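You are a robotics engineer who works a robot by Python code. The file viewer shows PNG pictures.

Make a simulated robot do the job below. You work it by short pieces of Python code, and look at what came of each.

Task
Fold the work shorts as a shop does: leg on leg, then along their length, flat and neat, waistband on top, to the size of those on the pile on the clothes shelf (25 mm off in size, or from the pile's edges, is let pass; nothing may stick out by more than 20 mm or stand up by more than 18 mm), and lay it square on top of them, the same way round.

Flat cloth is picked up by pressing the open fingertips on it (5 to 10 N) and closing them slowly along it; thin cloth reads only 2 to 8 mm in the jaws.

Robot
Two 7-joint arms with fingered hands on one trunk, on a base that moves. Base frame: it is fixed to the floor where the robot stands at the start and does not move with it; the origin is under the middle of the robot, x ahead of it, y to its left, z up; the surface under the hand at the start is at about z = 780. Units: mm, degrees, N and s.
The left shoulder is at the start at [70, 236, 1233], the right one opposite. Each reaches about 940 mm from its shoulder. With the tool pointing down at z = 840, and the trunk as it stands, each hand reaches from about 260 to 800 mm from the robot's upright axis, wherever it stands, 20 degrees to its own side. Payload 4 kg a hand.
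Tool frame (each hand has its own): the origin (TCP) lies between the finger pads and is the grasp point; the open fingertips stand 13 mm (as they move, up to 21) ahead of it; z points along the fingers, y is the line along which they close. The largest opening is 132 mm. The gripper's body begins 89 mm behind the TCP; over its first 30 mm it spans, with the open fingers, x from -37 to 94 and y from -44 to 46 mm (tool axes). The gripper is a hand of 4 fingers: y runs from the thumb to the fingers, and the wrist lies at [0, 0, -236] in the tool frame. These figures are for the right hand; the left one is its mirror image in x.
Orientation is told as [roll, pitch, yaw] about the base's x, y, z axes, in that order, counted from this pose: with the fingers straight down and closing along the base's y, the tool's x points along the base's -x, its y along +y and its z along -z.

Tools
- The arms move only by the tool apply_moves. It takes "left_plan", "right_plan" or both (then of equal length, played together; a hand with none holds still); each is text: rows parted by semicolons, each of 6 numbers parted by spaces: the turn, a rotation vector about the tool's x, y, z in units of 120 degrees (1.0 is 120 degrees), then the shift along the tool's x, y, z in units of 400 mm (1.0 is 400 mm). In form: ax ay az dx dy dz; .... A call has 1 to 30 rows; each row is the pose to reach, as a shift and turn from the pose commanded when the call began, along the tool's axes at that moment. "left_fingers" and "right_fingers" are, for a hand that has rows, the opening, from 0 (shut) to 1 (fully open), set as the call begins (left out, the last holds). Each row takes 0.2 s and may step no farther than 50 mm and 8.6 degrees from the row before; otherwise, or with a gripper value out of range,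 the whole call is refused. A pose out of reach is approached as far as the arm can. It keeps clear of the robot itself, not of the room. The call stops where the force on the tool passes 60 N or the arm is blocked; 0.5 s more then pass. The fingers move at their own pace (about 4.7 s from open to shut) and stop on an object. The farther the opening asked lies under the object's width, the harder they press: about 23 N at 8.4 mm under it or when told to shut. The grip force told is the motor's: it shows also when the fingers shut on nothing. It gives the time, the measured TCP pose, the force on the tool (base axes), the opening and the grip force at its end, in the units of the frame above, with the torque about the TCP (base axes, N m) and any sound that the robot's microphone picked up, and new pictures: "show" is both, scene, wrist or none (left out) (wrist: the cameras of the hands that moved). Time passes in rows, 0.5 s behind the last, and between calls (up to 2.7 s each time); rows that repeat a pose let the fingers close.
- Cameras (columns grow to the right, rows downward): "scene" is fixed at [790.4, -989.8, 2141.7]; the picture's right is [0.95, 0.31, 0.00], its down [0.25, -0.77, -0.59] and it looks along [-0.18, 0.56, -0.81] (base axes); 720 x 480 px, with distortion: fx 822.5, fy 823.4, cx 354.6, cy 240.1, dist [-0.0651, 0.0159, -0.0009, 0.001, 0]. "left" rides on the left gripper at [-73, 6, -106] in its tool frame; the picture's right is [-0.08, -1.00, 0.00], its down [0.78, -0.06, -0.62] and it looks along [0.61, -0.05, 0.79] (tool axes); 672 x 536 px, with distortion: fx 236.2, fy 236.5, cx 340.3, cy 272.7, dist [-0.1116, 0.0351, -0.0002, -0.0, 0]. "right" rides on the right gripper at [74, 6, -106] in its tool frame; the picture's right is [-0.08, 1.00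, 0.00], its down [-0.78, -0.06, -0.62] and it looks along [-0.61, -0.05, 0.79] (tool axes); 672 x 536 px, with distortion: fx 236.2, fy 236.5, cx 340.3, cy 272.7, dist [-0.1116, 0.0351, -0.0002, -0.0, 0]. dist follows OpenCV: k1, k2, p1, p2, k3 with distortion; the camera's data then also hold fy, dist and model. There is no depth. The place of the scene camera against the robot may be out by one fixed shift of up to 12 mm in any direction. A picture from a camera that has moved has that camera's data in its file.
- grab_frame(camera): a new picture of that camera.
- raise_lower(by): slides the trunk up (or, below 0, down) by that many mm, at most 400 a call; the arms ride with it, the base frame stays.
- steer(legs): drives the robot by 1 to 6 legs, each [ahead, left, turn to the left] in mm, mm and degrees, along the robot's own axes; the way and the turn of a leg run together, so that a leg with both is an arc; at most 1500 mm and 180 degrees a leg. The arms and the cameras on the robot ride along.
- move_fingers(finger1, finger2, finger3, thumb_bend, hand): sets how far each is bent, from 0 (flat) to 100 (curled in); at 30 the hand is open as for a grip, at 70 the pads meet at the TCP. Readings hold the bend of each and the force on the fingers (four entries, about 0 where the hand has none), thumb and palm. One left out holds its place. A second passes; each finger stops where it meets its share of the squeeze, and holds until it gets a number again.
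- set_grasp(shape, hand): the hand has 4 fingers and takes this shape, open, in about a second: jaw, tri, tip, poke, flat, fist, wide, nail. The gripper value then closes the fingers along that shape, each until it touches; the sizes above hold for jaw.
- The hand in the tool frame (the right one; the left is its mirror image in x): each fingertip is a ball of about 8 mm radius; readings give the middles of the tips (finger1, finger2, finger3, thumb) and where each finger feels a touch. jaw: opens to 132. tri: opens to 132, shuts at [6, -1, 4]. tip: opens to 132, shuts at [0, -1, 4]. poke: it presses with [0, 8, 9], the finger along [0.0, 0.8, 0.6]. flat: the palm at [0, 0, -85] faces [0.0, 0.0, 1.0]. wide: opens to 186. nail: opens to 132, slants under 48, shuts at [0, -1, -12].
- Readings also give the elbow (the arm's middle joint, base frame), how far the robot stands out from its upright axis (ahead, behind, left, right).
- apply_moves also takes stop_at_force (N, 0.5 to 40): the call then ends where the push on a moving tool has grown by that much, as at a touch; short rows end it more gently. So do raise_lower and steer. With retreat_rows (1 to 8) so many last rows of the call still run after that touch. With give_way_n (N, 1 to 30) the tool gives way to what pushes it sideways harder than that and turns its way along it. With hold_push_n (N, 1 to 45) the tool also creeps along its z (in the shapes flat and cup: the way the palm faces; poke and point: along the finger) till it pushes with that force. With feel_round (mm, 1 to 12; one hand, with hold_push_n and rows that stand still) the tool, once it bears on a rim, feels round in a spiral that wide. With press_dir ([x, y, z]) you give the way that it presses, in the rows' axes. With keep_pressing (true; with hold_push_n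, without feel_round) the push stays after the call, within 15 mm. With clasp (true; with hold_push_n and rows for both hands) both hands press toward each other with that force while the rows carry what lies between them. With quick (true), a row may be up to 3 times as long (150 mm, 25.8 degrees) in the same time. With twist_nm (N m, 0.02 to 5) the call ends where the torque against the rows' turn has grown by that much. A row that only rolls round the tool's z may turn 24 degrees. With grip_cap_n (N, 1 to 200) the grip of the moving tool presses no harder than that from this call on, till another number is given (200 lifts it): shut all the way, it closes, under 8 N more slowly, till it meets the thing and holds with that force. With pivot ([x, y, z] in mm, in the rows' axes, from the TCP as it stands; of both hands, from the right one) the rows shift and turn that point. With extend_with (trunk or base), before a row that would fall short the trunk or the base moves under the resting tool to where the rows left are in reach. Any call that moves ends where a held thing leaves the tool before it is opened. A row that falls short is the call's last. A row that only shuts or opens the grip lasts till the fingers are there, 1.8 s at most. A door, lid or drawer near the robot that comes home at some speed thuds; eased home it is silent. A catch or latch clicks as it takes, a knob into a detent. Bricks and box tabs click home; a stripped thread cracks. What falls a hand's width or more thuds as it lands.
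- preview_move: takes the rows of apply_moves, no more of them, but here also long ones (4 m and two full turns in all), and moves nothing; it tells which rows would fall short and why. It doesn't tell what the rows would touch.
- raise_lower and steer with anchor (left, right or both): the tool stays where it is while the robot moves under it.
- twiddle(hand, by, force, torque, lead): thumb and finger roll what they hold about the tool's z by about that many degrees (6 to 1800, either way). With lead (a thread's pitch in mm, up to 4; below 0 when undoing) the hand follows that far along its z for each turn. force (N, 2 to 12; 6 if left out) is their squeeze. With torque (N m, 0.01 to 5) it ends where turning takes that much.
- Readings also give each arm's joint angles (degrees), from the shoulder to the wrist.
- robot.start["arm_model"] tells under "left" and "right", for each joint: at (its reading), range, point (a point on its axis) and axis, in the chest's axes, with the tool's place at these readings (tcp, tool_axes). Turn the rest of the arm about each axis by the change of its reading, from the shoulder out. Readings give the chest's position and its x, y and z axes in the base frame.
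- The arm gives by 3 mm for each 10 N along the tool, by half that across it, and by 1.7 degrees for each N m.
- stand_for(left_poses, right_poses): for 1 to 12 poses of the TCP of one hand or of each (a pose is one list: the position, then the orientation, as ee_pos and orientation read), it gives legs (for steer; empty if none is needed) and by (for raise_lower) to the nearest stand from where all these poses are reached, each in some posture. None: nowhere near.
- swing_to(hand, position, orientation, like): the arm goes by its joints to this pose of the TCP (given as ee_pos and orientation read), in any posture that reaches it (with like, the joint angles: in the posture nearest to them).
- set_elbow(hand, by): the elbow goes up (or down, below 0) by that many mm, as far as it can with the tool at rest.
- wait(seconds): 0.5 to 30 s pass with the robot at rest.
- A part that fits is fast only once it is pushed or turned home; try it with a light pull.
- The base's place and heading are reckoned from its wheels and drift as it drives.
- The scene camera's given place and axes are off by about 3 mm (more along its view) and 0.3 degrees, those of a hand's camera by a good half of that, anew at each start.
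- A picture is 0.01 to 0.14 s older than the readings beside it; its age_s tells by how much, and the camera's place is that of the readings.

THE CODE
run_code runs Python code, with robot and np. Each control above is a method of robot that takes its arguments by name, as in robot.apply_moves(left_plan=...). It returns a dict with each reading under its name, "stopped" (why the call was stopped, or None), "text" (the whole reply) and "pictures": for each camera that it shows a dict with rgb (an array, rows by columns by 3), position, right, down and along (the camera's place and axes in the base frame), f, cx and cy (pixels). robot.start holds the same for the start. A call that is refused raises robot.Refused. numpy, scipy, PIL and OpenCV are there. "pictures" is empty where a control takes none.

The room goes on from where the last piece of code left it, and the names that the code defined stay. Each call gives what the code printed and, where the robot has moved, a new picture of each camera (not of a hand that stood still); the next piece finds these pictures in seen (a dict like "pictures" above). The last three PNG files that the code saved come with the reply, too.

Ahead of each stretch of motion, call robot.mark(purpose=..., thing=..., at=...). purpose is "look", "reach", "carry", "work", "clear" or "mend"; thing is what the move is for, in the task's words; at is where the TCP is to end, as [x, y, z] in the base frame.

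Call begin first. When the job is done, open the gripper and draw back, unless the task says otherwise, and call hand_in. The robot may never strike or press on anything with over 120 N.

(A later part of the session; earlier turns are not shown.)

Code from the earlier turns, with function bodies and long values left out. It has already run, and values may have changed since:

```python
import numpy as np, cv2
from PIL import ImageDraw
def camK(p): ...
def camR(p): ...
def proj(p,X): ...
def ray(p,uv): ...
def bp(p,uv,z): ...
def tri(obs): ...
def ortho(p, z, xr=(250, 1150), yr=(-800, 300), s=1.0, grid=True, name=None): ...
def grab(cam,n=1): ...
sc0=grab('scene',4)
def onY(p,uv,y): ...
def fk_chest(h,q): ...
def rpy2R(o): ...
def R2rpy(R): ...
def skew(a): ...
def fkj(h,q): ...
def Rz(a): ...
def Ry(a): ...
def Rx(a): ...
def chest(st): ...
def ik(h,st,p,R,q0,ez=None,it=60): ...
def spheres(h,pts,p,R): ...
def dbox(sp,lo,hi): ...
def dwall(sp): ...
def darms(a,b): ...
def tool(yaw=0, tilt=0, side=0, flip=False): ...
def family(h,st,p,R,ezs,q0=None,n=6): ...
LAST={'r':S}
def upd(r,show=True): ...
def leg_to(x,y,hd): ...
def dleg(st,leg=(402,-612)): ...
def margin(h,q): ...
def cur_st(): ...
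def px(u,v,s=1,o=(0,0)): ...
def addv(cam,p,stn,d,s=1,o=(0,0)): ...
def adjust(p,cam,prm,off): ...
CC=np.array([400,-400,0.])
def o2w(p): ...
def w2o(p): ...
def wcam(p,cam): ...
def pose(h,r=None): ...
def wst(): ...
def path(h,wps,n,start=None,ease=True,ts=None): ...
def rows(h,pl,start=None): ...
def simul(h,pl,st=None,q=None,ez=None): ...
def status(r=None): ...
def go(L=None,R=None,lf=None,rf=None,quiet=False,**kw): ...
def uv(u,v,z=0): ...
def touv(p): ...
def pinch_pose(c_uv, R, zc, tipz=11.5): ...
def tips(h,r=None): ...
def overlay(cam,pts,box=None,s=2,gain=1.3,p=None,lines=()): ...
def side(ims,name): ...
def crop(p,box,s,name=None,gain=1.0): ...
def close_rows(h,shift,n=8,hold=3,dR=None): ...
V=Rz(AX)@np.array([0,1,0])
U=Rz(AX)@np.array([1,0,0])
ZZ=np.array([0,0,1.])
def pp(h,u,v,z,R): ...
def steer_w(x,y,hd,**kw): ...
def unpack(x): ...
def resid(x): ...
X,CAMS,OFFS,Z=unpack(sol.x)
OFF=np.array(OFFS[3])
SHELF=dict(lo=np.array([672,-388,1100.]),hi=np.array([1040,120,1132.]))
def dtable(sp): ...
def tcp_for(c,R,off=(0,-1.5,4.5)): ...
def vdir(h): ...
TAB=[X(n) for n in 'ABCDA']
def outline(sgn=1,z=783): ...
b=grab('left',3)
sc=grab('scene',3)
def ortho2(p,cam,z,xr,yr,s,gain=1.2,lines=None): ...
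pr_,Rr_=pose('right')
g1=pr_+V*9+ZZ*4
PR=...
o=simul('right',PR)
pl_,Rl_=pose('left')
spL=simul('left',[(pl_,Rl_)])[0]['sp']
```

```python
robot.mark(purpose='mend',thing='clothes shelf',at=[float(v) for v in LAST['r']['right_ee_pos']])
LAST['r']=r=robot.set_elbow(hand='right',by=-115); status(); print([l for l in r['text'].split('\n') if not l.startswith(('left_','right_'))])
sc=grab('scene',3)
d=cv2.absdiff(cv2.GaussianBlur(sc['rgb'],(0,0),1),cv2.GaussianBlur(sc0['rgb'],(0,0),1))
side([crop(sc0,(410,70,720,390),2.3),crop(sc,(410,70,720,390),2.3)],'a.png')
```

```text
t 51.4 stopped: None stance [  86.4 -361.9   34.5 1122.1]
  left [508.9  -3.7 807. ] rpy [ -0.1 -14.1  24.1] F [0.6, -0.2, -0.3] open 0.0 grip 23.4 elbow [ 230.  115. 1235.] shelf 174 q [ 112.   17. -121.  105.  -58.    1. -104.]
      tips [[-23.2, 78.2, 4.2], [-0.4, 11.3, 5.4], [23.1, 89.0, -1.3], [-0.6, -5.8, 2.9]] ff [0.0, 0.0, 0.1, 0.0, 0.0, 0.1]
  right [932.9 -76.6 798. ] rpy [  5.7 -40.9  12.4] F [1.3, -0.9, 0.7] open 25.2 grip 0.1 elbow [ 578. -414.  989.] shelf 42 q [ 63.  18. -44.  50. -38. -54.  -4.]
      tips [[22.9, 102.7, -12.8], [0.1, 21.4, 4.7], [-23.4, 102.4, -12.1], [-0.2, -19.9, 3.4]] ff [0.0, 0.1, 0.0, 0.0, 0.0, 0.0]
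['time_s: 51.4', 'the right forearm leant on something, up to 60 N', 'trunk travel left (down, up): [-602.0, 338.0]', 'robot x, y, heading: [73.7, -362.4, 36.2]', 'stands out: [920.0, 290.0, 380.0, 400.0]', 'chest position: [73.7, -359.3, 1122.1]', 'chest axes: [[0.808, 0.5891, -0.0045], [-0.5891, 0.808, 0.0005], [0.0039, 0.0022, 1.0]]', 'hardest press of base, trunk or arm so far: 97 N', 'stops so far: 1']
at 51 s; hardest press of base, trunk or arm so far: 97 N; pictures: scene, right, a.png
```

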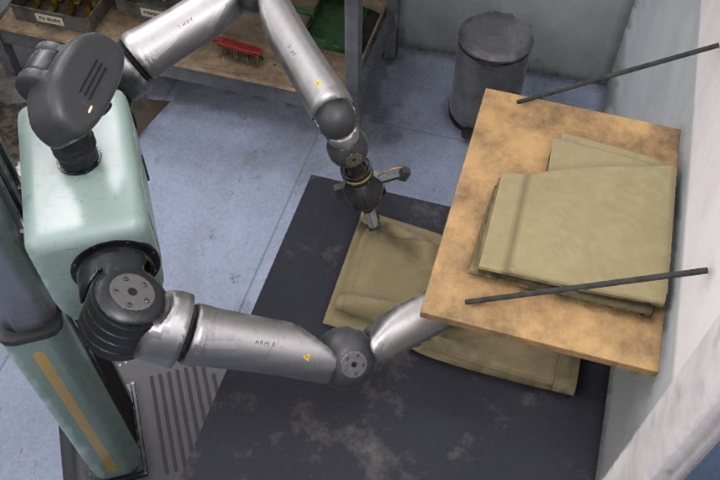

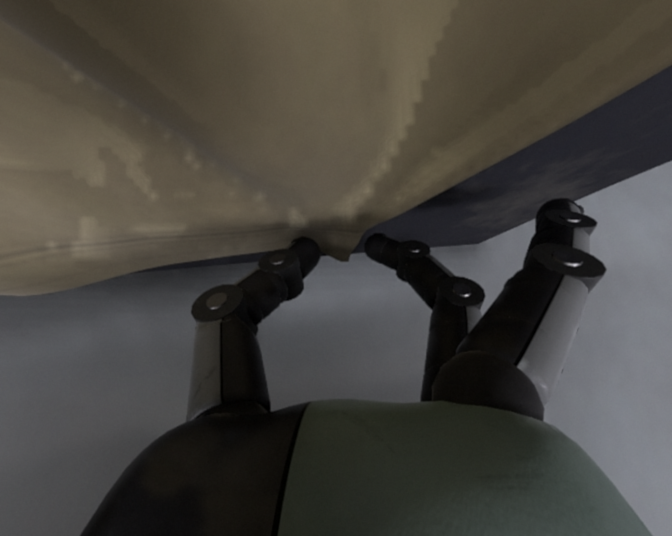

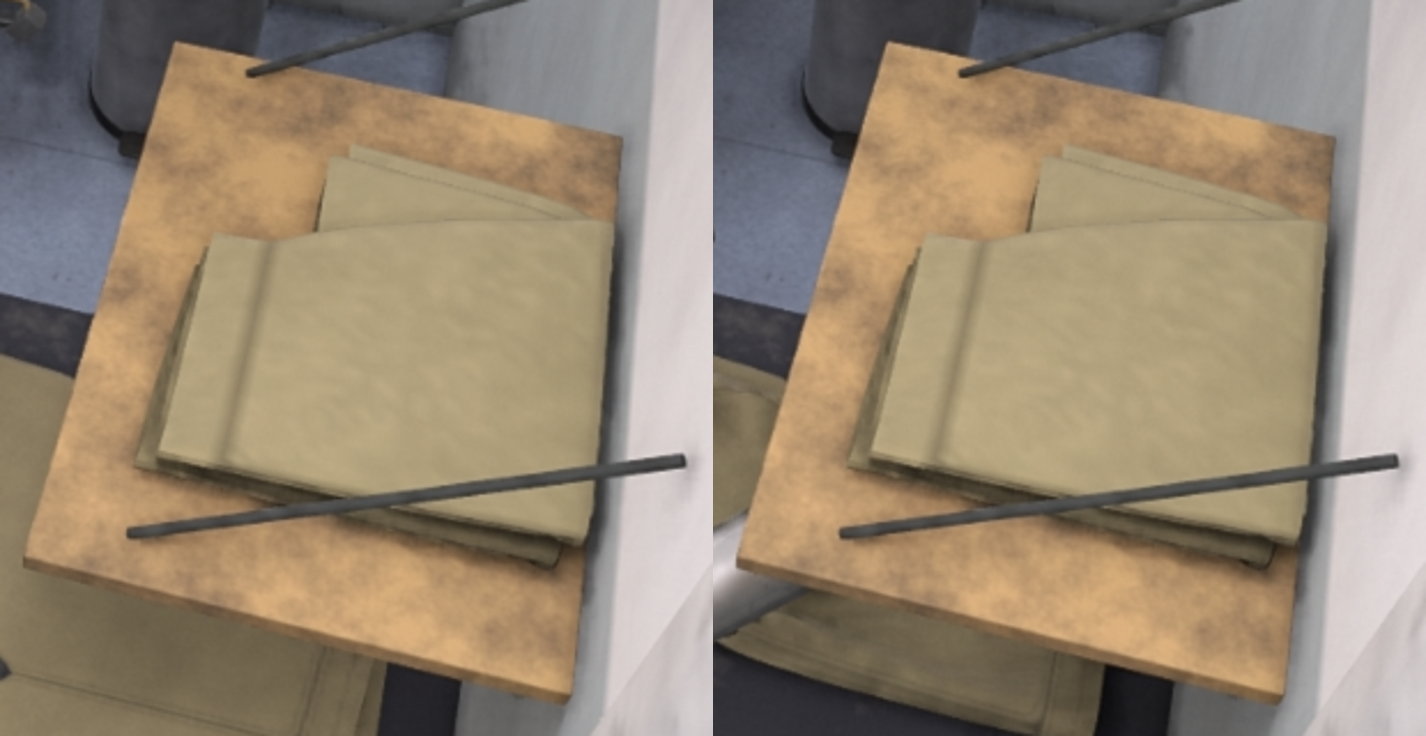

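```python
def check(h,pl,shelf=20,marg=8,table=8,wall=15,verbose=True):
    o=simul(h,pl); m=min(margin(h,x['q']) for x in o)
    print('   joint margin %.0f'%m,'elbow z',[int(x['elbow'][2]) for x in o[::3]])
    ok=max(x['err'] for x in o)<1.5 and m>=marg and min(x['shelf'] for x in o)>=shelf and min(x['table'] for x in o)>=table and min(x['wall'] for x in o)>=wall
    return ok,o
pr_,Rr_=pose('right')
for end,Re in (((770,-200,860),tool(28,55)),((780,-220,860),tool(35,55)),((790,-180,860),tool(25,52))):
    PR=path('right',[(pr_+[-10,6,22],tool(14,46)),(np.array(end,float),Re)],11)
    print(check('right',PR)[0])
    print(robot.preview_move(right_plan=rows('right',PR))['text'])
```

```text
right err 0 shelf 24 wall 90 table 35 end q [ 34.  44. -31. 116. -56. -67.  15.] elbow [ 547. -611.  924.]
   joint margin 28 elbow z [988, 974, 944, 923]
True
every row is in reach
right fingertips at the last pose, as now bent (base frame): [[681.0, -103.0, 848.0], [745.0, -160.0, 857.0], [705.0, -90.0, 885.0], [764.0, -197.0, 858.0]]
right err 0 shelf 20 wall 90 table 36 end q [ 34.  55. -34. 118. -48. -54.   9.] elbow [ 549. -661.  959.]
   joint margin 26 elbow z [988, 973, 948, 950]
True
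every row is in reach
right fingertips at the last pose, as now bent (base frame): [[683.0, -133.0, 848.0], [753.0, -181.0, 857.0], [704.0, -116.0, 885.0], [776.0, -215.0, 858.0]]
right err 0 shelf 17 wall 89 table 35 end q [ 36.  34. -26. 108. -65. -72.  15.] elbow [ 545. -555.  903.]
   joint margin 19 elbow z [988, 978, 947, 911]
False
every row is in reach
right fingertips at the last pose, as now bent (base frame): [[704.0, -80.0, 849.0], [766.0, -140.0, 856.0], [730.0, -67.0, 885.0], [782.0, -177.0, 858.0]]
at 51 s; hardest press of base, trunk or arm so far: 97 N; pictures: scene
```

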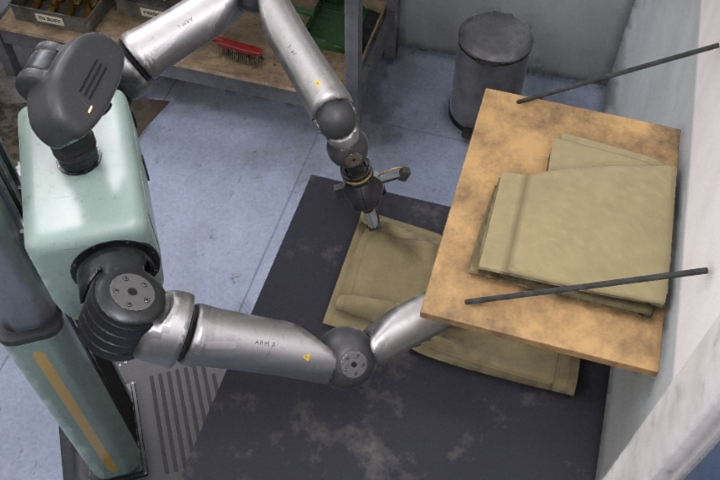

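```python
pr_,Rr_=pose('right')
PR=path('right',[(pr_+[-6,6,14],tool(13,43)),(pr_+[-18,4,36],tool(14,48))],5)
ok,o=check('right',PR); assert ok
s0=np.array(wst()); s1=np.array([-55,-225,2,s0[3]])
def ride(sp,s0,s1,k):
    s=s0+(s1-s0)*k; out=sp.copy(); out[:,:3]=(sp[:,:3]-[s0[0],s0[1],0])@Rz(s[2]-s0[2]).T+[s[0],s[1],0]; return out,s
qL=np.array(LAST['r']['left_joint angles']); pl_,Rl_=pose('left')
for k in np.linspace(0,1,6):
    sp,s=ride(o[-1]['sp'],s0,s1,k); qL,e,pts=ik('left',tuple(s),pl_,Rl_,qL); spL=spheres('left',pts,pl_,Rl_)
    print(round(k,1),'shelf %.0f wall %.0f arms %.0f Lerr %.0f Lmargin %.0f'%(dbox(sp,**SHELF),dwall(sp),darms(sp,spL),e,margin('left',qL)),sp[20,:3])
robot.mark(purpose='clear',thing='work shorts',at=[float(v) for v in w2o(PR[-1][0])])
r=go(R=PR)
```

```text
right err 0 shelf 35 wall 87 table 31 end q [ 62.  20. -50.  61. -35. -64.  -0.] elbow [ 584. -425.  984.]
   joint margin 39 elbow z [991, 986]
0.0 shelf 35 wall 108 arms 172 Lerr 0 Lmargin 26 [ 744.5 -115.1  992.1]
0.2 shelf 35 wall 112 arms 199 Lerr 0 Lmargin 25 [ 740.  -163.8  992.1]
0.4 shelf 35 wall 126 arms 223 Lerr 0 Lmargin 23 [ 726.6 -214.7  992.1]
0.6 shelf 35 wall 150 arms 240 Lerr 0 Lmargin 22 [ 704.3 -266.8  992.1]
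0.8 shelf 43 wall 185 arms 261 Lerr 0 Lmargin 21 [ 673.  -319.   992.1]
1.0 shelf 64 wall 231 arms 286 Lerr 0 Lmargin 20 [ 632.7 -370.4  992.1]
t 53.4 stopped: None stance [  86.4 -361.9   34.5 1122.1]
  left [508.9  -3.6 807.2] rpy [ -0.1 -14.1  24.1] F [0.4, -0.2, -0.2] open 0.0 grip 23.1 elbow [ 230.  115. 1235.] shelf 174 q [ 112.   17. -121.  105.  -58.    1. -104.]
      tips [[-23.2, 78.2, 4.2], [-0.4, 11.3, 5.4], [23.1, 89.0, -1.3], [-0.6, -5.8, 2.9]] ff [0.1, 0.0, 0.0, 0.0, 0.0, 0.0]
  right [915.4 -73.4 834.4] rpy [ -0.4 -47.9  14.1] F [1.5, -0.7, 0.3] open 27.5 grip 0.0 elbow [ 580. -426.  984.] shelf 30 q [ 62.  20. -49.  62. -35. -64.  -1.]
      tips [[22.9, 102.7, -12.8], [0.1, 21.4, 4.7], [-23.4, 102.4, -12.1], [-0.7, -22.7, 2.9]] ff [0.1, 0.0, 0.0, 0.0, 0.1, 0.1]
   >> ["right joints allow a turn about the tool's z of: [260.0, -250.0]", 'hardest press of base, trunk or arm so far: 97 N', 'stops so far: 1']
at 53 s; hardest press of base, trunk or arm so far: 97 N; pictures: scene, right
```

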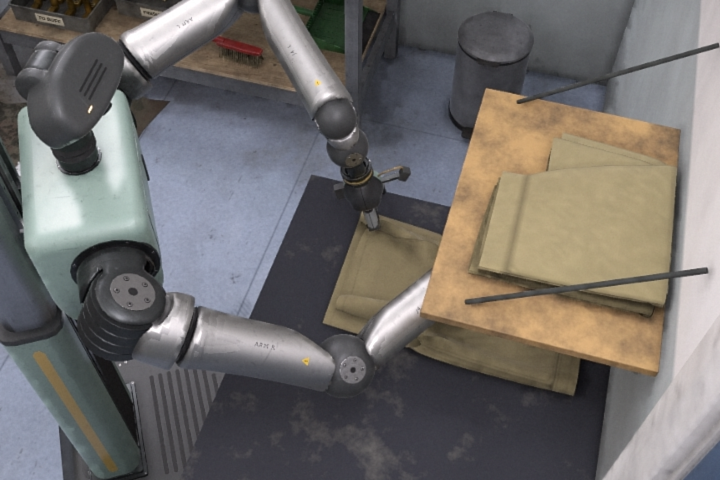

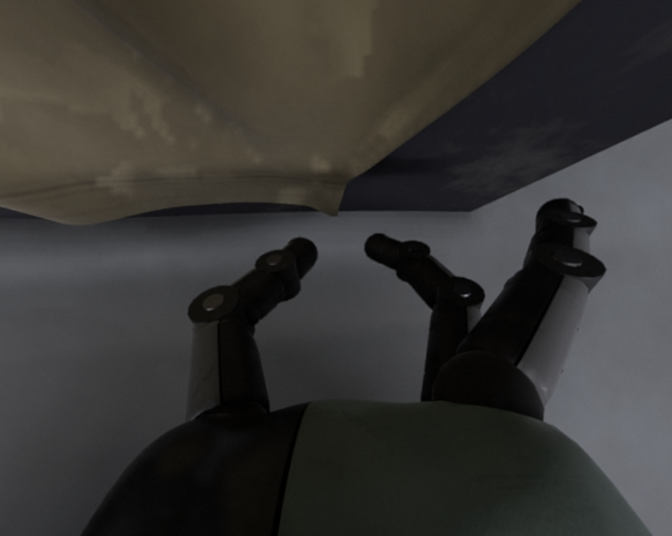

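```python
robot.mark(purpose='clear',thing='work shorts',at=[790,-430,834])
r=steer_w(-60,-225,2,anchor='left')
print([l for l in r['text'].split('\n') if not l.startswith(('left_','right_'))])
```

```text
t 58.5 stopped: None stance [ -67.2 -222.     0.3 1122.6]
  left [513.7 -19.2 806.8] rpy [  0.  -14.   22.2] F [0.8, -0.1, -0.2] open 0.0 grip 22.8 elbow [ 298.  168. 1228.] shelf 175 q [ 113.   30. -125.  104.  -64.   -0.  -87.]
      tips [[-23.2, 78.2, 4.2], [-0.4, 11.3, 5.4], [23.1, 89.0, -1.3], [-0.6, -5.8, 2.9]] ff [0.1, 0.0, 0.1, 0.1, 0.1, 0.0]
  right [ 786.1 -451.9  834.2] rpy [  0.  -48.3 -20.3] F [0.9, -2.0, 0.2] open 27.5 grip 0.1 elbow [ 309. -556.  984.] shelf 67 q [ 62.  21. -50.  62. -34. -64.  -1.]
      tips [[22.9, 102.7, -12.8], [0.1, 21.4, 4.7], [-23.4, 102.4, -12.1], [-0.7, -22.7, 2.9]] ff [0.0, 0.0, 0.1, 0.0, 0.1, 0.0]
['time_s: 58.5', 'trunk travel left (down, up): [-602.0, 338.0]', 'robot x, y, heading: [-84.0, -227.2, 2.0]', 'stands out: [910.0, 290.0, 470.0, 420.0]', 'chest position: [-77.3, -226.4, 1122.6]', 'chest axes: [[0.9994, 0.0332, -0.0047], [-0.0332, 0.9994, 0.0001], [0.0047, 0.0001, 1.0]]', 'hardest press of base, trunk or arm so far: 97 N', 'stops so far: 1']
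at 58 s; hardest press of base, trunk or arm so far: 97 N; pictures: scene, right, left
```

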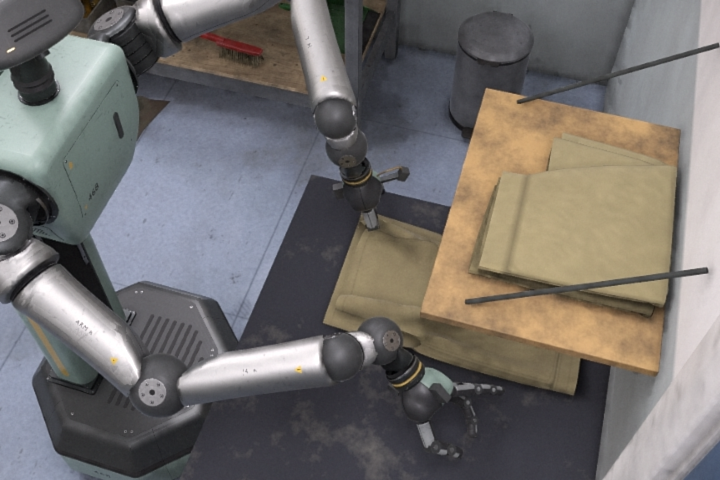

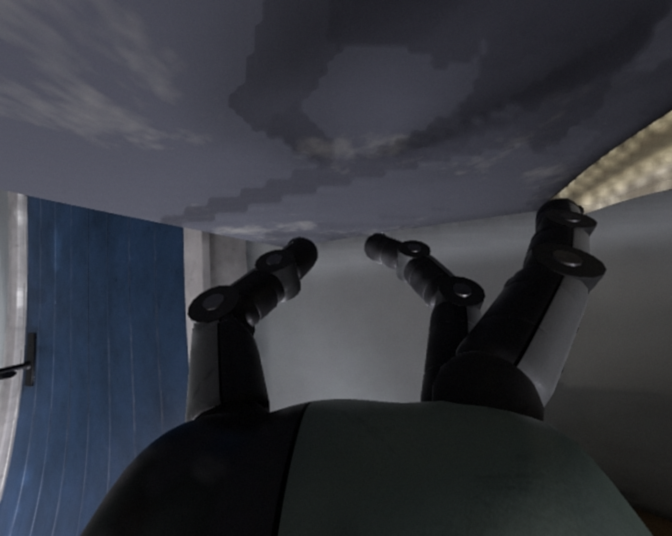

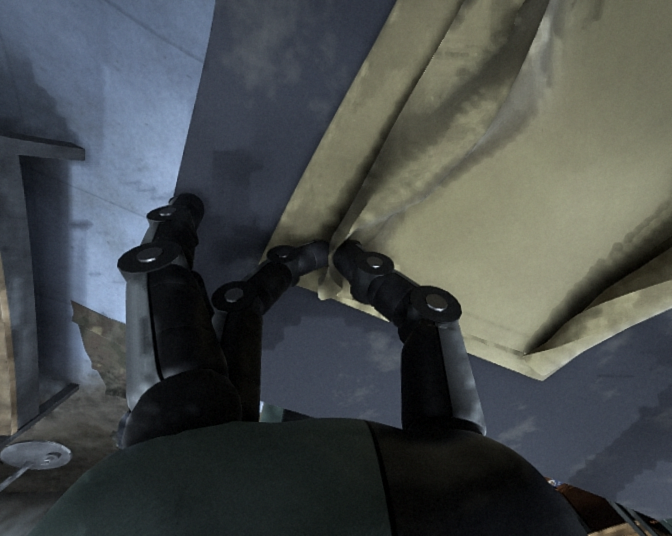

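```python
def set_off(po,pw,dh):
    global OFF
    t=np.array(pw,float)-(Rz(dh)@(np.array(po,float)-CC)+CC); OFF=np.array([t[0],t[1],dh]); print('OFF',OFF)
set_off(r['left_ee_pos'],(508.5,-4.5,0),24.1-r['left_orientation'][2]); status()
b=grab('left',3); sc=grab('scene',4)
overlay('left',[X('H1'),X('H2')],(0,0,672,450),1.6,1.2,p=b,lines=[TAB,outline()]).save('c.png')
side([ortho2(sc,'scene',786,(440,1020),(-330,70),1.8),ortho2(b,'left',786,(440,1020),(-330,70),1.8)],'a.png')
crop(sc,(310,190,600,410),4.5,'b.png',1.3)
```

```text
OFF [19.3  2.3  0.2]
t 58.5 stopped: None stance [ -65.3 -226.6    2.2 1122.6]
  left [508.5  -4.5 806.8] rpy [ -0.  -14.   24.1] F [0.8, -0.1, -0.2] open 0.0 grip 22.8 elbow [ 286.  176. 1228.] shelf 180 q [ 113.   30. -125.  104.  -64.   -0.  -87.]
      tips [[-23.2, 78.2, 4.2], [-0.4, 11.3, 5.4], [23.1, 89.0, -1.3], [-0.6, -5.8, 2.9]] ff [0.1, 0.0, 0.1, 0.1, 0.1, 0.0]
  right [ 795.2 -427.9  834.2] rpy [  0.  -48.3 -18.4] F [0.9, -2.0, 0.2] open 27.5 grip 0.1 elbow [ 322. -548.  984.] shelf 64 q [ 62.  21. -50.  62. -34. -64.  -1.]
      tips [[22.9, 102.7, -12.8], [0.1, 21.4, 4.7], [-23.4, 102.4, -12.1], [-0.7, -22.7, 2.9]] ff [0.0, 0.0, 0.1, 0.0, 0.1, 0.0]
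at 58 s; hardest press of base, trunk or arm so far: 97 N; pictures: c.png, a.png, b.png
```

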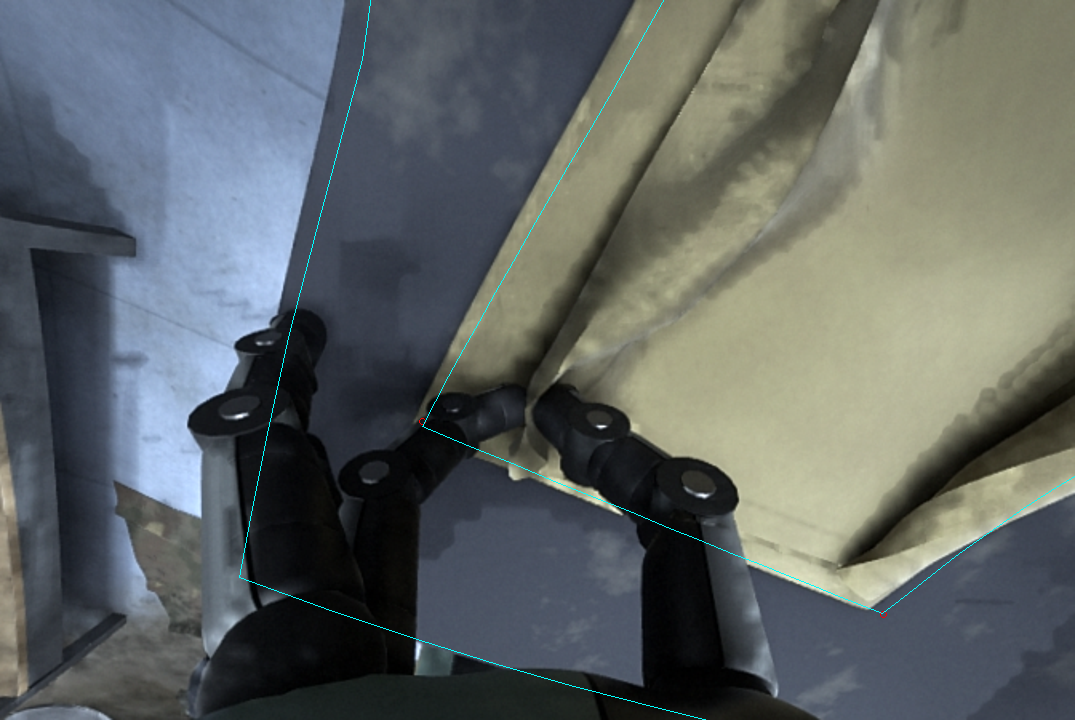

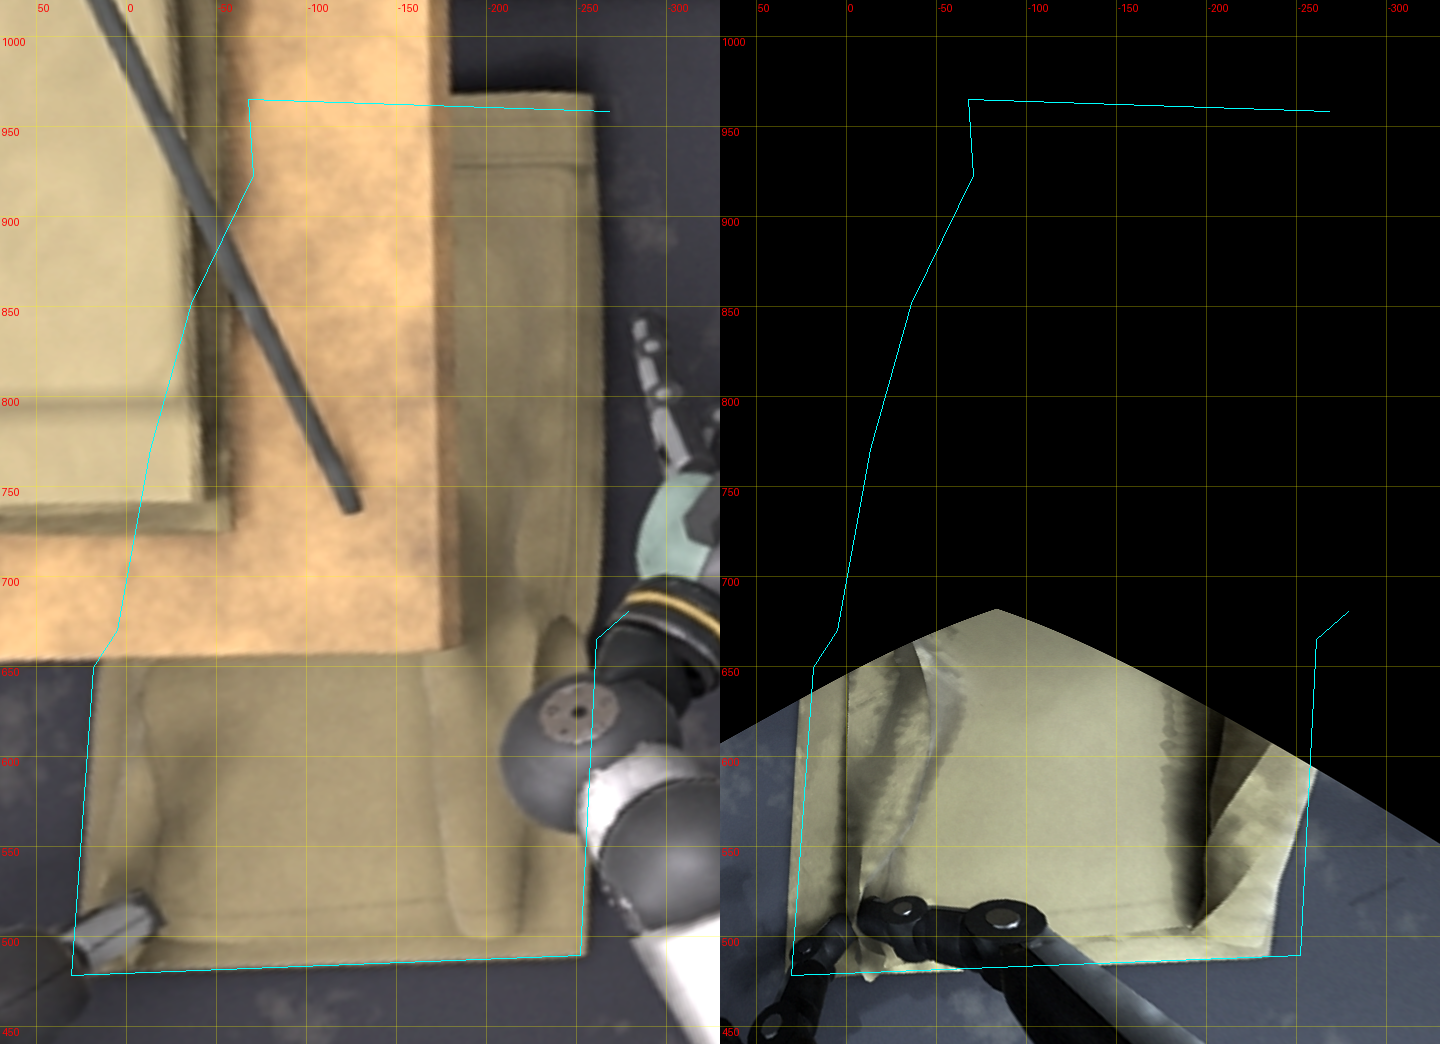

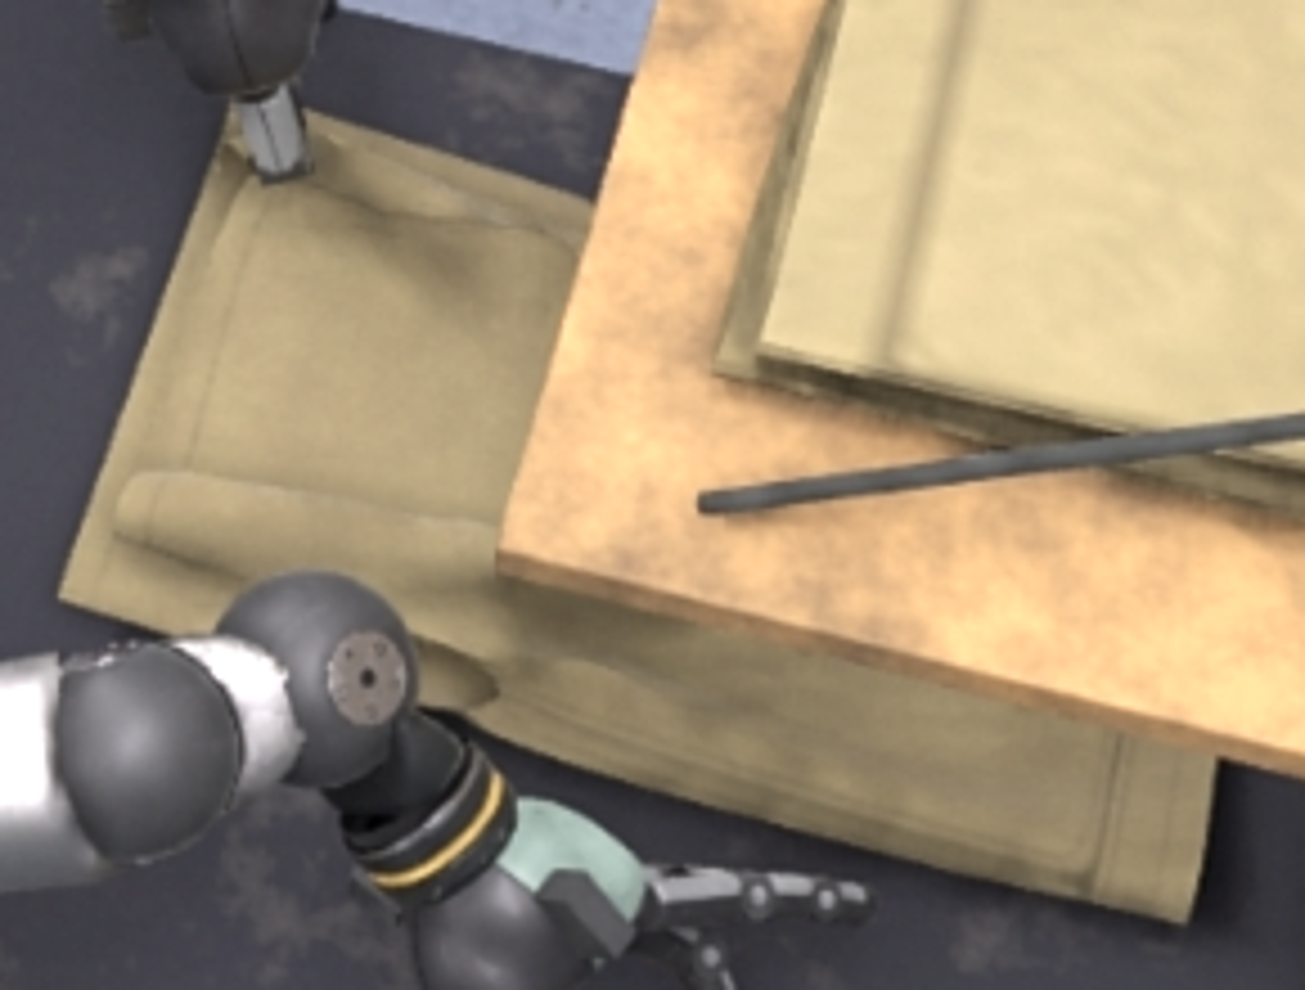

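```python
RR=tool(4,24)
pR=tcp_for(uv(95,84,850),RR)
pr_,Rr_=pose('right')
PR=path('right',[(np.array([690,-380,860.]),tool(-5,42)),(pR,RR)],13)
ok,o=check('right',PR+[(pR-ZZ*60,RR),(pR-ZZ*50-V*70,RR)]); print(ok,[round(x['shelf']) for x in o])
spL=simul('left',[pose('left')])[0]['sp']; print('arms',min(darms(x['sp'],spL) for x in o))
for k in (0,3,6,9,12):
    print(k,[ (ez,round(dbox(spheres('right',ik('right',wst(),*PR[k],o[k]['q'],ez)[2],*PR[k]),**SHELF))) for ez in (1050,1150,1250)])
print(robot.preview_move(right_plan=rows('right',PR))['text'])
```

```text
right err 0 shelf 67 wall 250 table 33 end q [  32.  -16.    1.   91.  -61. -108.  -31.] elbow [ 214. -355.  857.]
   joint margin 2 elbow z [978, 940, 887, 889, 887]
False [67, 70, 77, 86, 91, 93, 97, 102, 107, 112, 116, 119, 121, 158, 152]
left err 0 shelf 174 wall 443 table 49 end q [ 112.   30. -125.  102.  -64.    0.  -88.] elbow [ 287.  173. 1226.]
arms 76.29926758150665
0 [(1050, 54), (1150, 49), (1250, 57)]
3 [(1050, 83), (1150, 86), (1250, 86)]
6 [(1050, 97), (1150, 97), (1250, 97)]
9 [(1050, 112), (1150, 112), (1250, 112)]
12 [(1050, 121), (1150, 121), (1250, 121)]
every row is in reach
right fingertips at the last pose, as now bent (base frame): [[528.0, -100.0, 856.0], [562.0, -179.0, 849.0], [570.0, -98.0, 874.0], [564.0, -222.0, 851.0]]
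at 58 s; hardest press of base, trunk or arm so far: 97 N; pictures: scene
```

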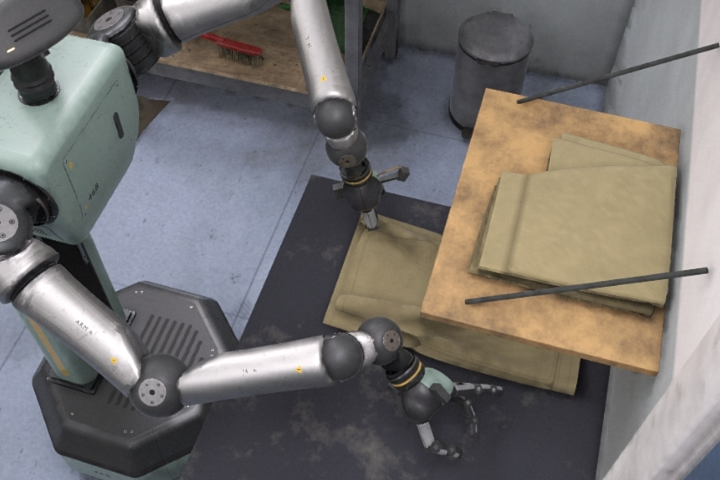

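```python
robot.mark(purpose='mend',thing='work shorts',at=[float(v) for v in w2o(pR)])
r=go(R=PR,rf=46/132)
a=grab('right',3); sc=grab('scene',3); b=grab('left',2)
CAMS_BA=dict(CAMS); 
T=tips('right')[[1,3]]; print(T, proj(wcam(a,'right'),T), proj(adjust(a,'right',np.zeros(6),OFF),T))
G=T.copy(); G[:,2]=790
overlay('right',np.r_[T,G],(140,0,560,300),3.3,1.4,p=a,lines=[outline()]).save('a.png')
```

```text
t 64.0 stopped: None stance [ -65.2 -226.7    2.2 1122.1]
  left [508.3  -4.  806.8] rpy [ -0.1 -14.   24.1] F [0.7, -0.2, -0.2] open 0.0 grip 23.2 elbow [ 286.  176. 1228.] shelf 180 q [ 113.   30. -125.  104.  -64.   -0.  -87.]
      tips [[-23.2, 78.2, 4.2], [-0.4, 11.3, 5.4], [23.1, 89.0, -1.3], [-0.6, -5.8, 2.9]] ff [0.1, 0.0, 0.0, 0.0, 0.0, 0.0]
  right [ 579.6 -197.2  854.2] rpy [ -0.2 -24.2   3.9] F [0.4, -0.2, 0.2] open 46.4 grip 0.0 elbow [ 354. -464. 1206.] shelf 122 q [ 106.    8. -108.   85.  -69.   -7.   76.]
      tips [[22.9, 102.7, -12.8], [-0.2, 31.2, 5.5], [-23.4, 102.4, -12.1], [-0.2, -32.4, 3.0]] ff [0.0, 0.0, 0.0, 0.0, 0.0, 0.0]
   >> ["right joints allow a turn about the tool's z of: [100.0, -270.0]", 'hardest press of base, trunk or arm so far: 97 N', 'stops so far: 1']
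[[ 579.9 -165.9  849.2]
 [ 583.1 -229.4  851.6]] [[387.9 239.7]
 [270.3 251.2]] [[394.3 251.4]
 [281.4 261.4]]
at 64 s; hardest press of base, trunk or arm so far: 97 N; pictures: scene, right, a.png
```

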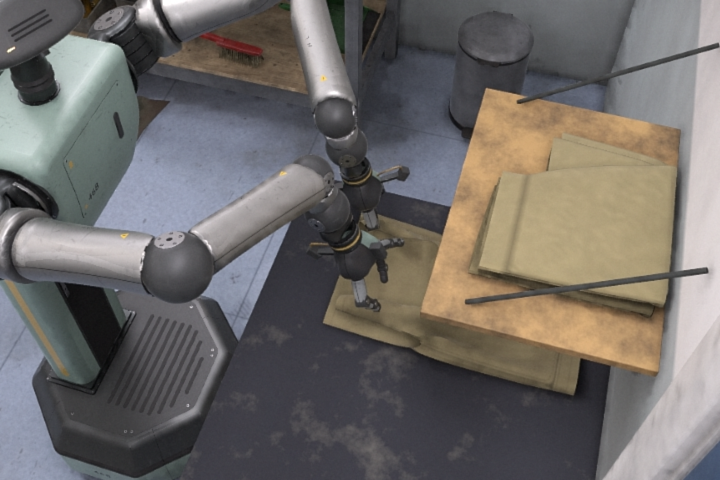

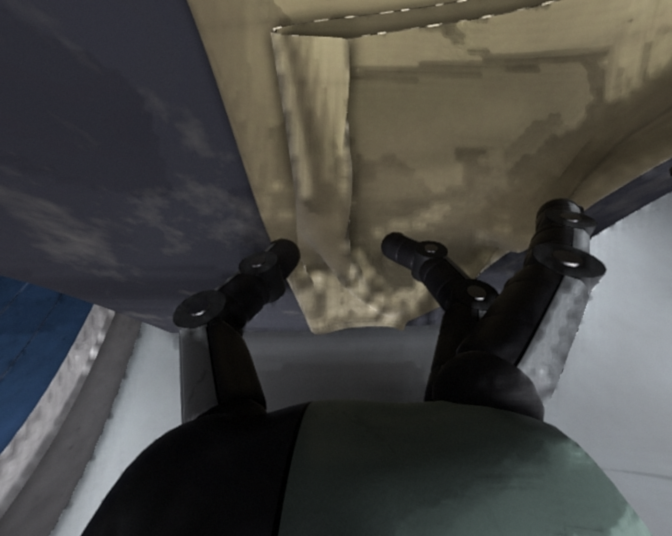

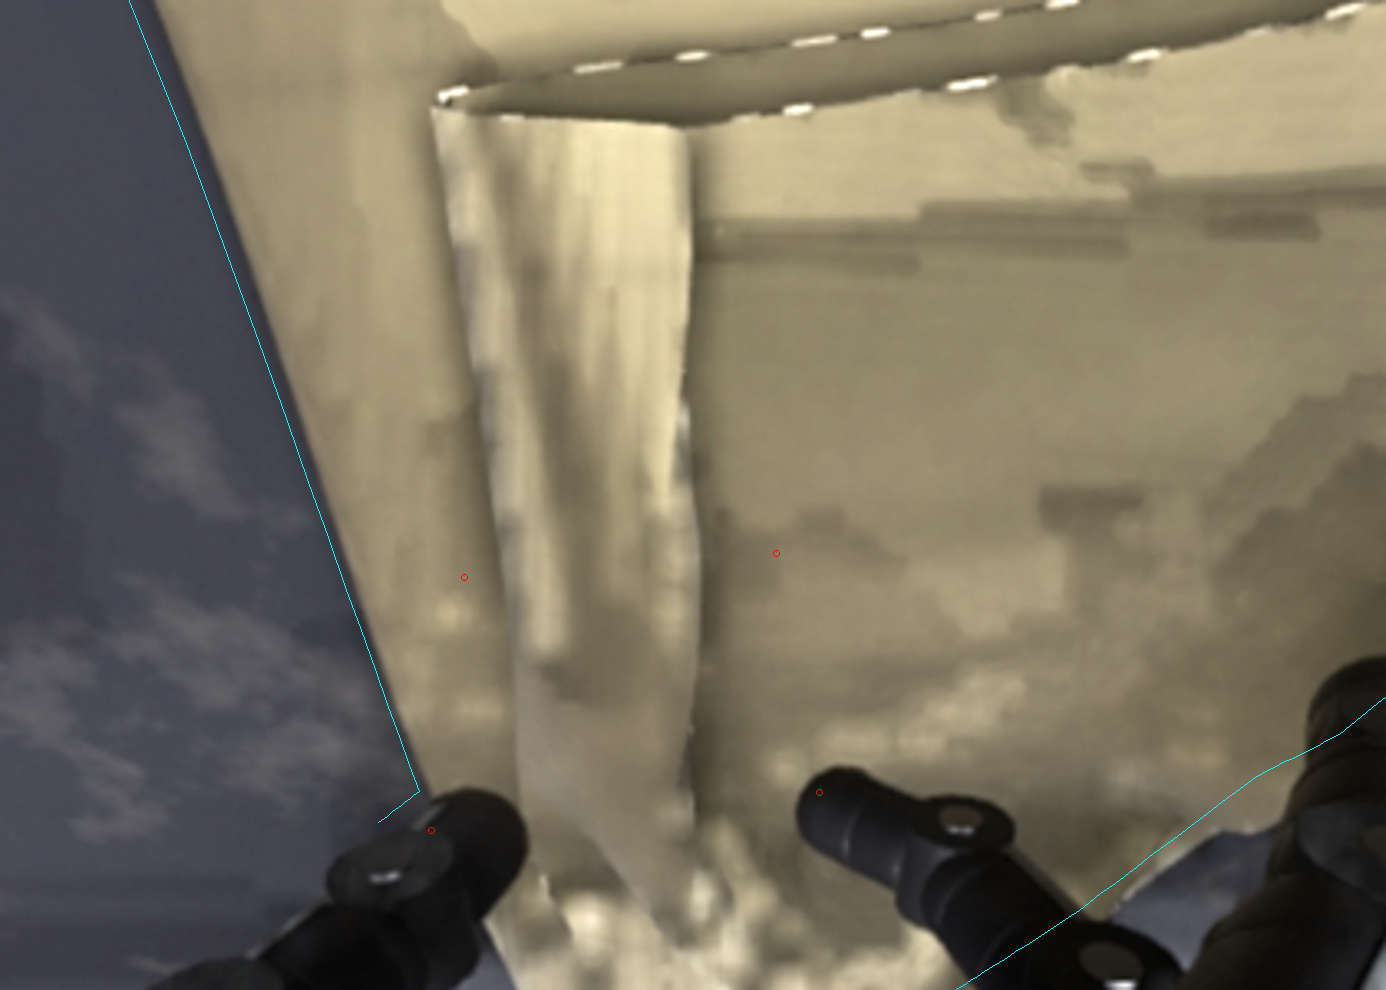

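```python
CAMH={'right':np.array([-1.8,3.0,0,-0.1,-0.4,-0.5]),'left':np.zeros(6),'scene':CAMS_BA['scene']}
print(proj(adjust(a,'right',CAMH['right'],OFF),T))
TL=tips('left')[[1,3]]; print(proj(adjust(b,'left',CAMH['left'],OFF),TL),proj(adjust(b,'left',CAMS_BA['left'],OFF),TL))
CAMS=CAMH
A_=wcam(a,'right')
print('inseam edge',[touv(p) for p in bp(A_,[px(437,105,3.3,(140,0)),px(500,560,3.3,(140,0)),px(517,700,3.3,(140,0))],786)])
print('lower edge',[touv(p) for p in bp(A_,[px(200,110,3.3,(140,0)),px(350,560,3.3,(140,0))],781)])
print('crest',[touv(p) for p in bp(A_,[px(690,130,3.3,(140,0)),px(698,560,3.3,(140,0))],803)])
e=touv(bp(A_,[px(500,560,3.3,(140,0))],786)[0]); th=touv(T[1]); dv=(e[1]-11)-th[1]; print(th,dv)
pr_,Rr_=pose('right')
PR=path('right',[(pr_+V*dv+ZZ*(798-T[0][2]),Rr_)],5); PR+=[PR[-1]]*4
robot.mark(purpose='mend',thing='work shorts',at=[float(v) for v in w2o(PR[-1][0])])
r=go(R=PR,hold_push_n=2,press_dir=vdir('right')); print(tips('right'))
```

```text
[[395.5 246. ]
 [282.7 257. ]]
[[319.8 250. ]
 [350.1 254.2]] [[311.9 256.9]
 [342.4 260.9]]
inseam edge [array([ 16.2,  62.2, 786. ]), array([ 87.8,  55.3, 786. ]), array([129.6,  50.5, 786. ])]
lower edge [array([ 16.1,  29.5, 781. ]), array([ 88.3,  22.4, 781. ])]
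crest [array([ 16. ,  94.3, 803. ]), array([ 77.8,  95. , 803. ])]
[ 94.8  53.3 851.6] -9.005119504060168
t 66.0 stopped: None stance [ -65.2 -226.7    2.2 1122.1]
  left [508.3  -4.  806.9] rpy [ -0.1 -14.   24.1] F [0.8, -0.2, -0.1] open 0.0 grip 22.5 elbow [ 286.  176. 1228.] shelf 180 q [ 113.   30. -125.  104.  -64.   -0.  -87.]
      tips [[-23.2, 78.2, 4.2], [-0.4, 11.3, 5.4], [23.1, 89.0, -1.3], [-0.6, -5.8, 2.9]] ff [0.1, 0.0, 0.0, 0.1, 0.0, 0.1]
  right [ 580.3 -206.7  797.5] rpy [ -0.2 -24.2   3.8] F [0.7, -0.1, 1.6] open 46.6 grip 0.1 elbow [ 360. -469. 1172.] shelf 158 q [ 100.    8. -111.   85.  -65.  -12.   74.]
      tips [[22.9, 102.7, -12.8], [-0.2, 31.2, 5.5], [-23.4, 102.4, -12.1], [-0.2, -32.4, 3.0]] ff [0.0, 0.0, 0.0, 0.0, 0.0, 0.0]
   >> ["right joints allow a turn about the tool's z of: [110.0, -260.0]", 'hardest press of base, trunk or arm so far: 97 N', 'stops so far: 1']
[[ 547.6 -105.9  799.5]
 [ 580.7 -175.4  792.5]
 [ 590.  -103.3  817.8]
 [ 583.8 -238.9  794.9]]
at 66 s; hardest press of base, trunk or arm so far: 97 N; pictures: scene, right
```

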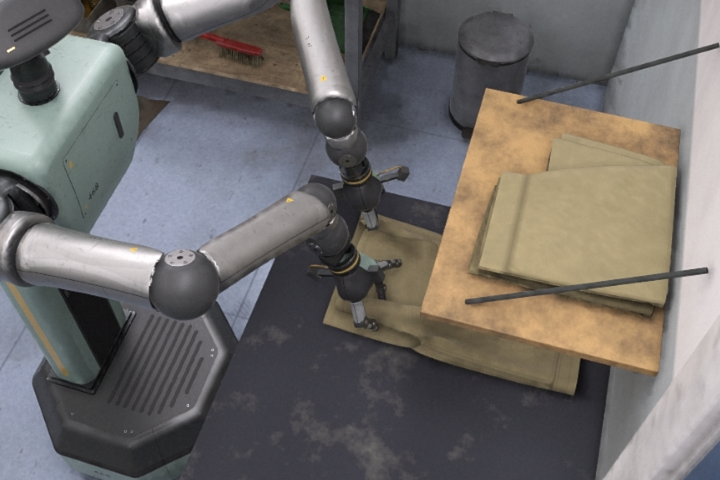

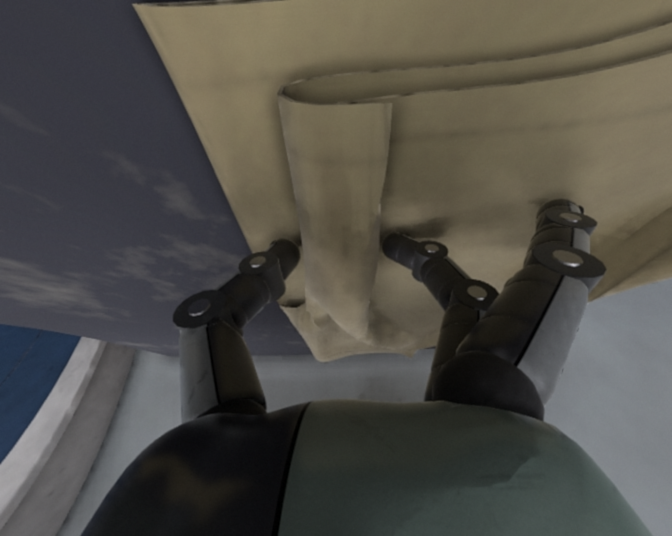

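```python
pr_,Rr_=pose('right'); pl_,Rl_=pose('left'); g=pr_+ZZ*0.5
PR=[(g-V*15*min(1,(i+1)/8),Rr_) for i in range(9)]; g2=PR[-1][0]
PR+=path('right',[(g2+ZZ*12-V*10-U*3,Rr_),(g2+ZZ*12-V*32-U*12,Rr_)],6,start=(g2,Rr_))
PL=[(pl_,Rl_)]*5+path('left',[(pl_-V*28-U*6+ZZ*4,Rl_)],10)
ok,o=check('right',PR); assert ok
robot.mark(purpose='mend',thing='work shorts',at=[float(v) for v in w2o(PR[-1][0])])
r=go(PL,PR,rf=0)
```

```text
right err 0 shelf 152 wall 417 table 37 end q [ 102.   16. -111.   92.  -65.  -12.   74.] elbow [ 353. -515. 1183.]
   joint margin 19 elbow z [1171, 1171, 1172, 1175, 1181]
t 70.1 stopped: None stance [ -65.2 -226.7    2.2 1122. ]
  left [503.6 -33.6 810.4] rpy [ -0.1 -14.   24.1] F [0.2, -0.1, -0.2] open 0.0 grip 22.9 elbow [ 296.  157. 1230.] shelf 183 q [ 112.   27. -123.  104.  -65.    0.  -84.]
      tips [[-23.2, 78.2, 4.2], [-0.4, 11.3, 5.4], [23.1, 89.0, -1.3], [-0.6, -5.8, 2.9]] ff [0.0, 0.0, 0.1, 0.0, 0.0, 0.0]
  right [ 570.  -254.8  809.3] rpy [ -0.2 -23.9   4.1] F [1.8, 0.3, -2.8] open 0.0 grip 23.2 elbow [ 354. -518. 1181.] shelf 163 q [ 102.   17. -110.   93.  -66.  -13.   74.]
      tips [[21.9, 81.8, 2.0], [0.5, 10.2, 8.4], [-21.9, 77.4, 2.7], [0.2, -4.7, 3.3]] ff [0.0, 0.0, 0.1, 0.0, 0.0, 0.1]
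   >> ["left joints allow a turn about the tool's z of: [90.0, -260.0]", "right joints allow a turn about the tool's z of: [100.0, -260.0]", 'hardest press of base, trunk or arm so far: 97 N', 'stops so far: 1']
at 70 s; hardest press of base, trunk or arm so far: 97 N; pictures: scene, right, left
```

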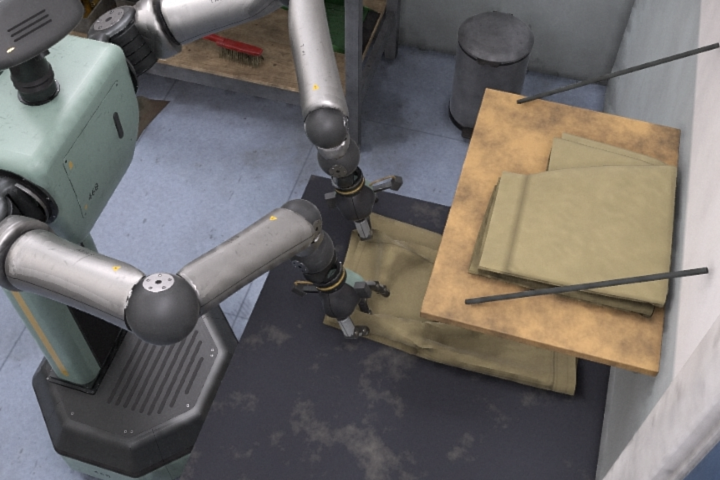

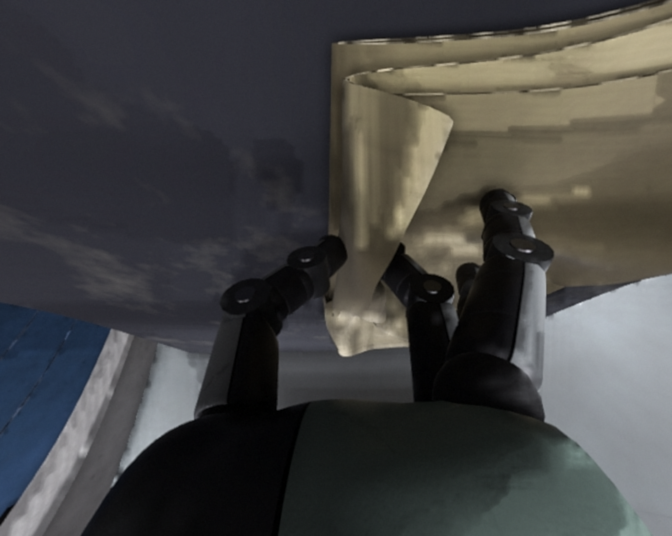

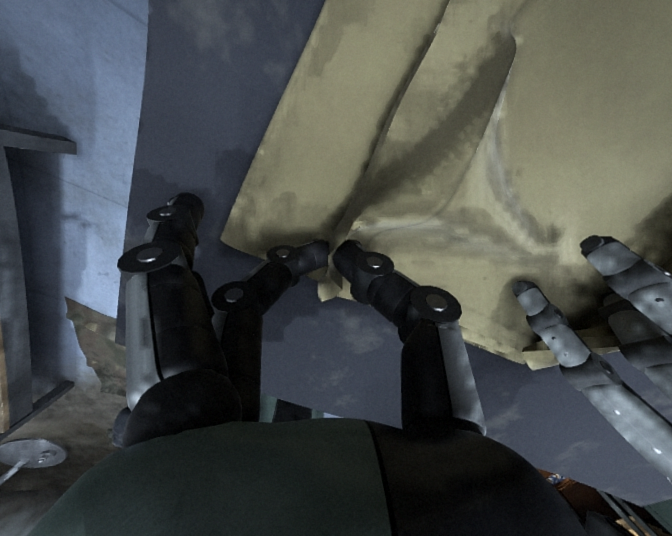

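```python
a=grab('right',3); sc=grab('scene',3); b=grab('left',2)
A_=wcam(a,'right')
print('top corner',touv(bp(A_,[(345,78)],786)[0]),'low corner',touv(bp(A_,[(332,42)],780)[0]))
side([ortho2(sc,'scene',786,(440,1020),(-330,70),1.8),ortho2(b,'left',786,(440,1020),(-330,70),1.8)],'a.png')
crop(sc,(310,190,600,410),4.5,'b.png',1.3)
crop(a,(280,0,672,380),3,'c.png',1.5)
```

```text
top corner [  6.2  34.7 786. ] low corner [ -1.9  31.  780. ]
at 71 s; hardest press of base, trunk or arm so far: 97 N; pictures: a.png, b.png, c.png
```

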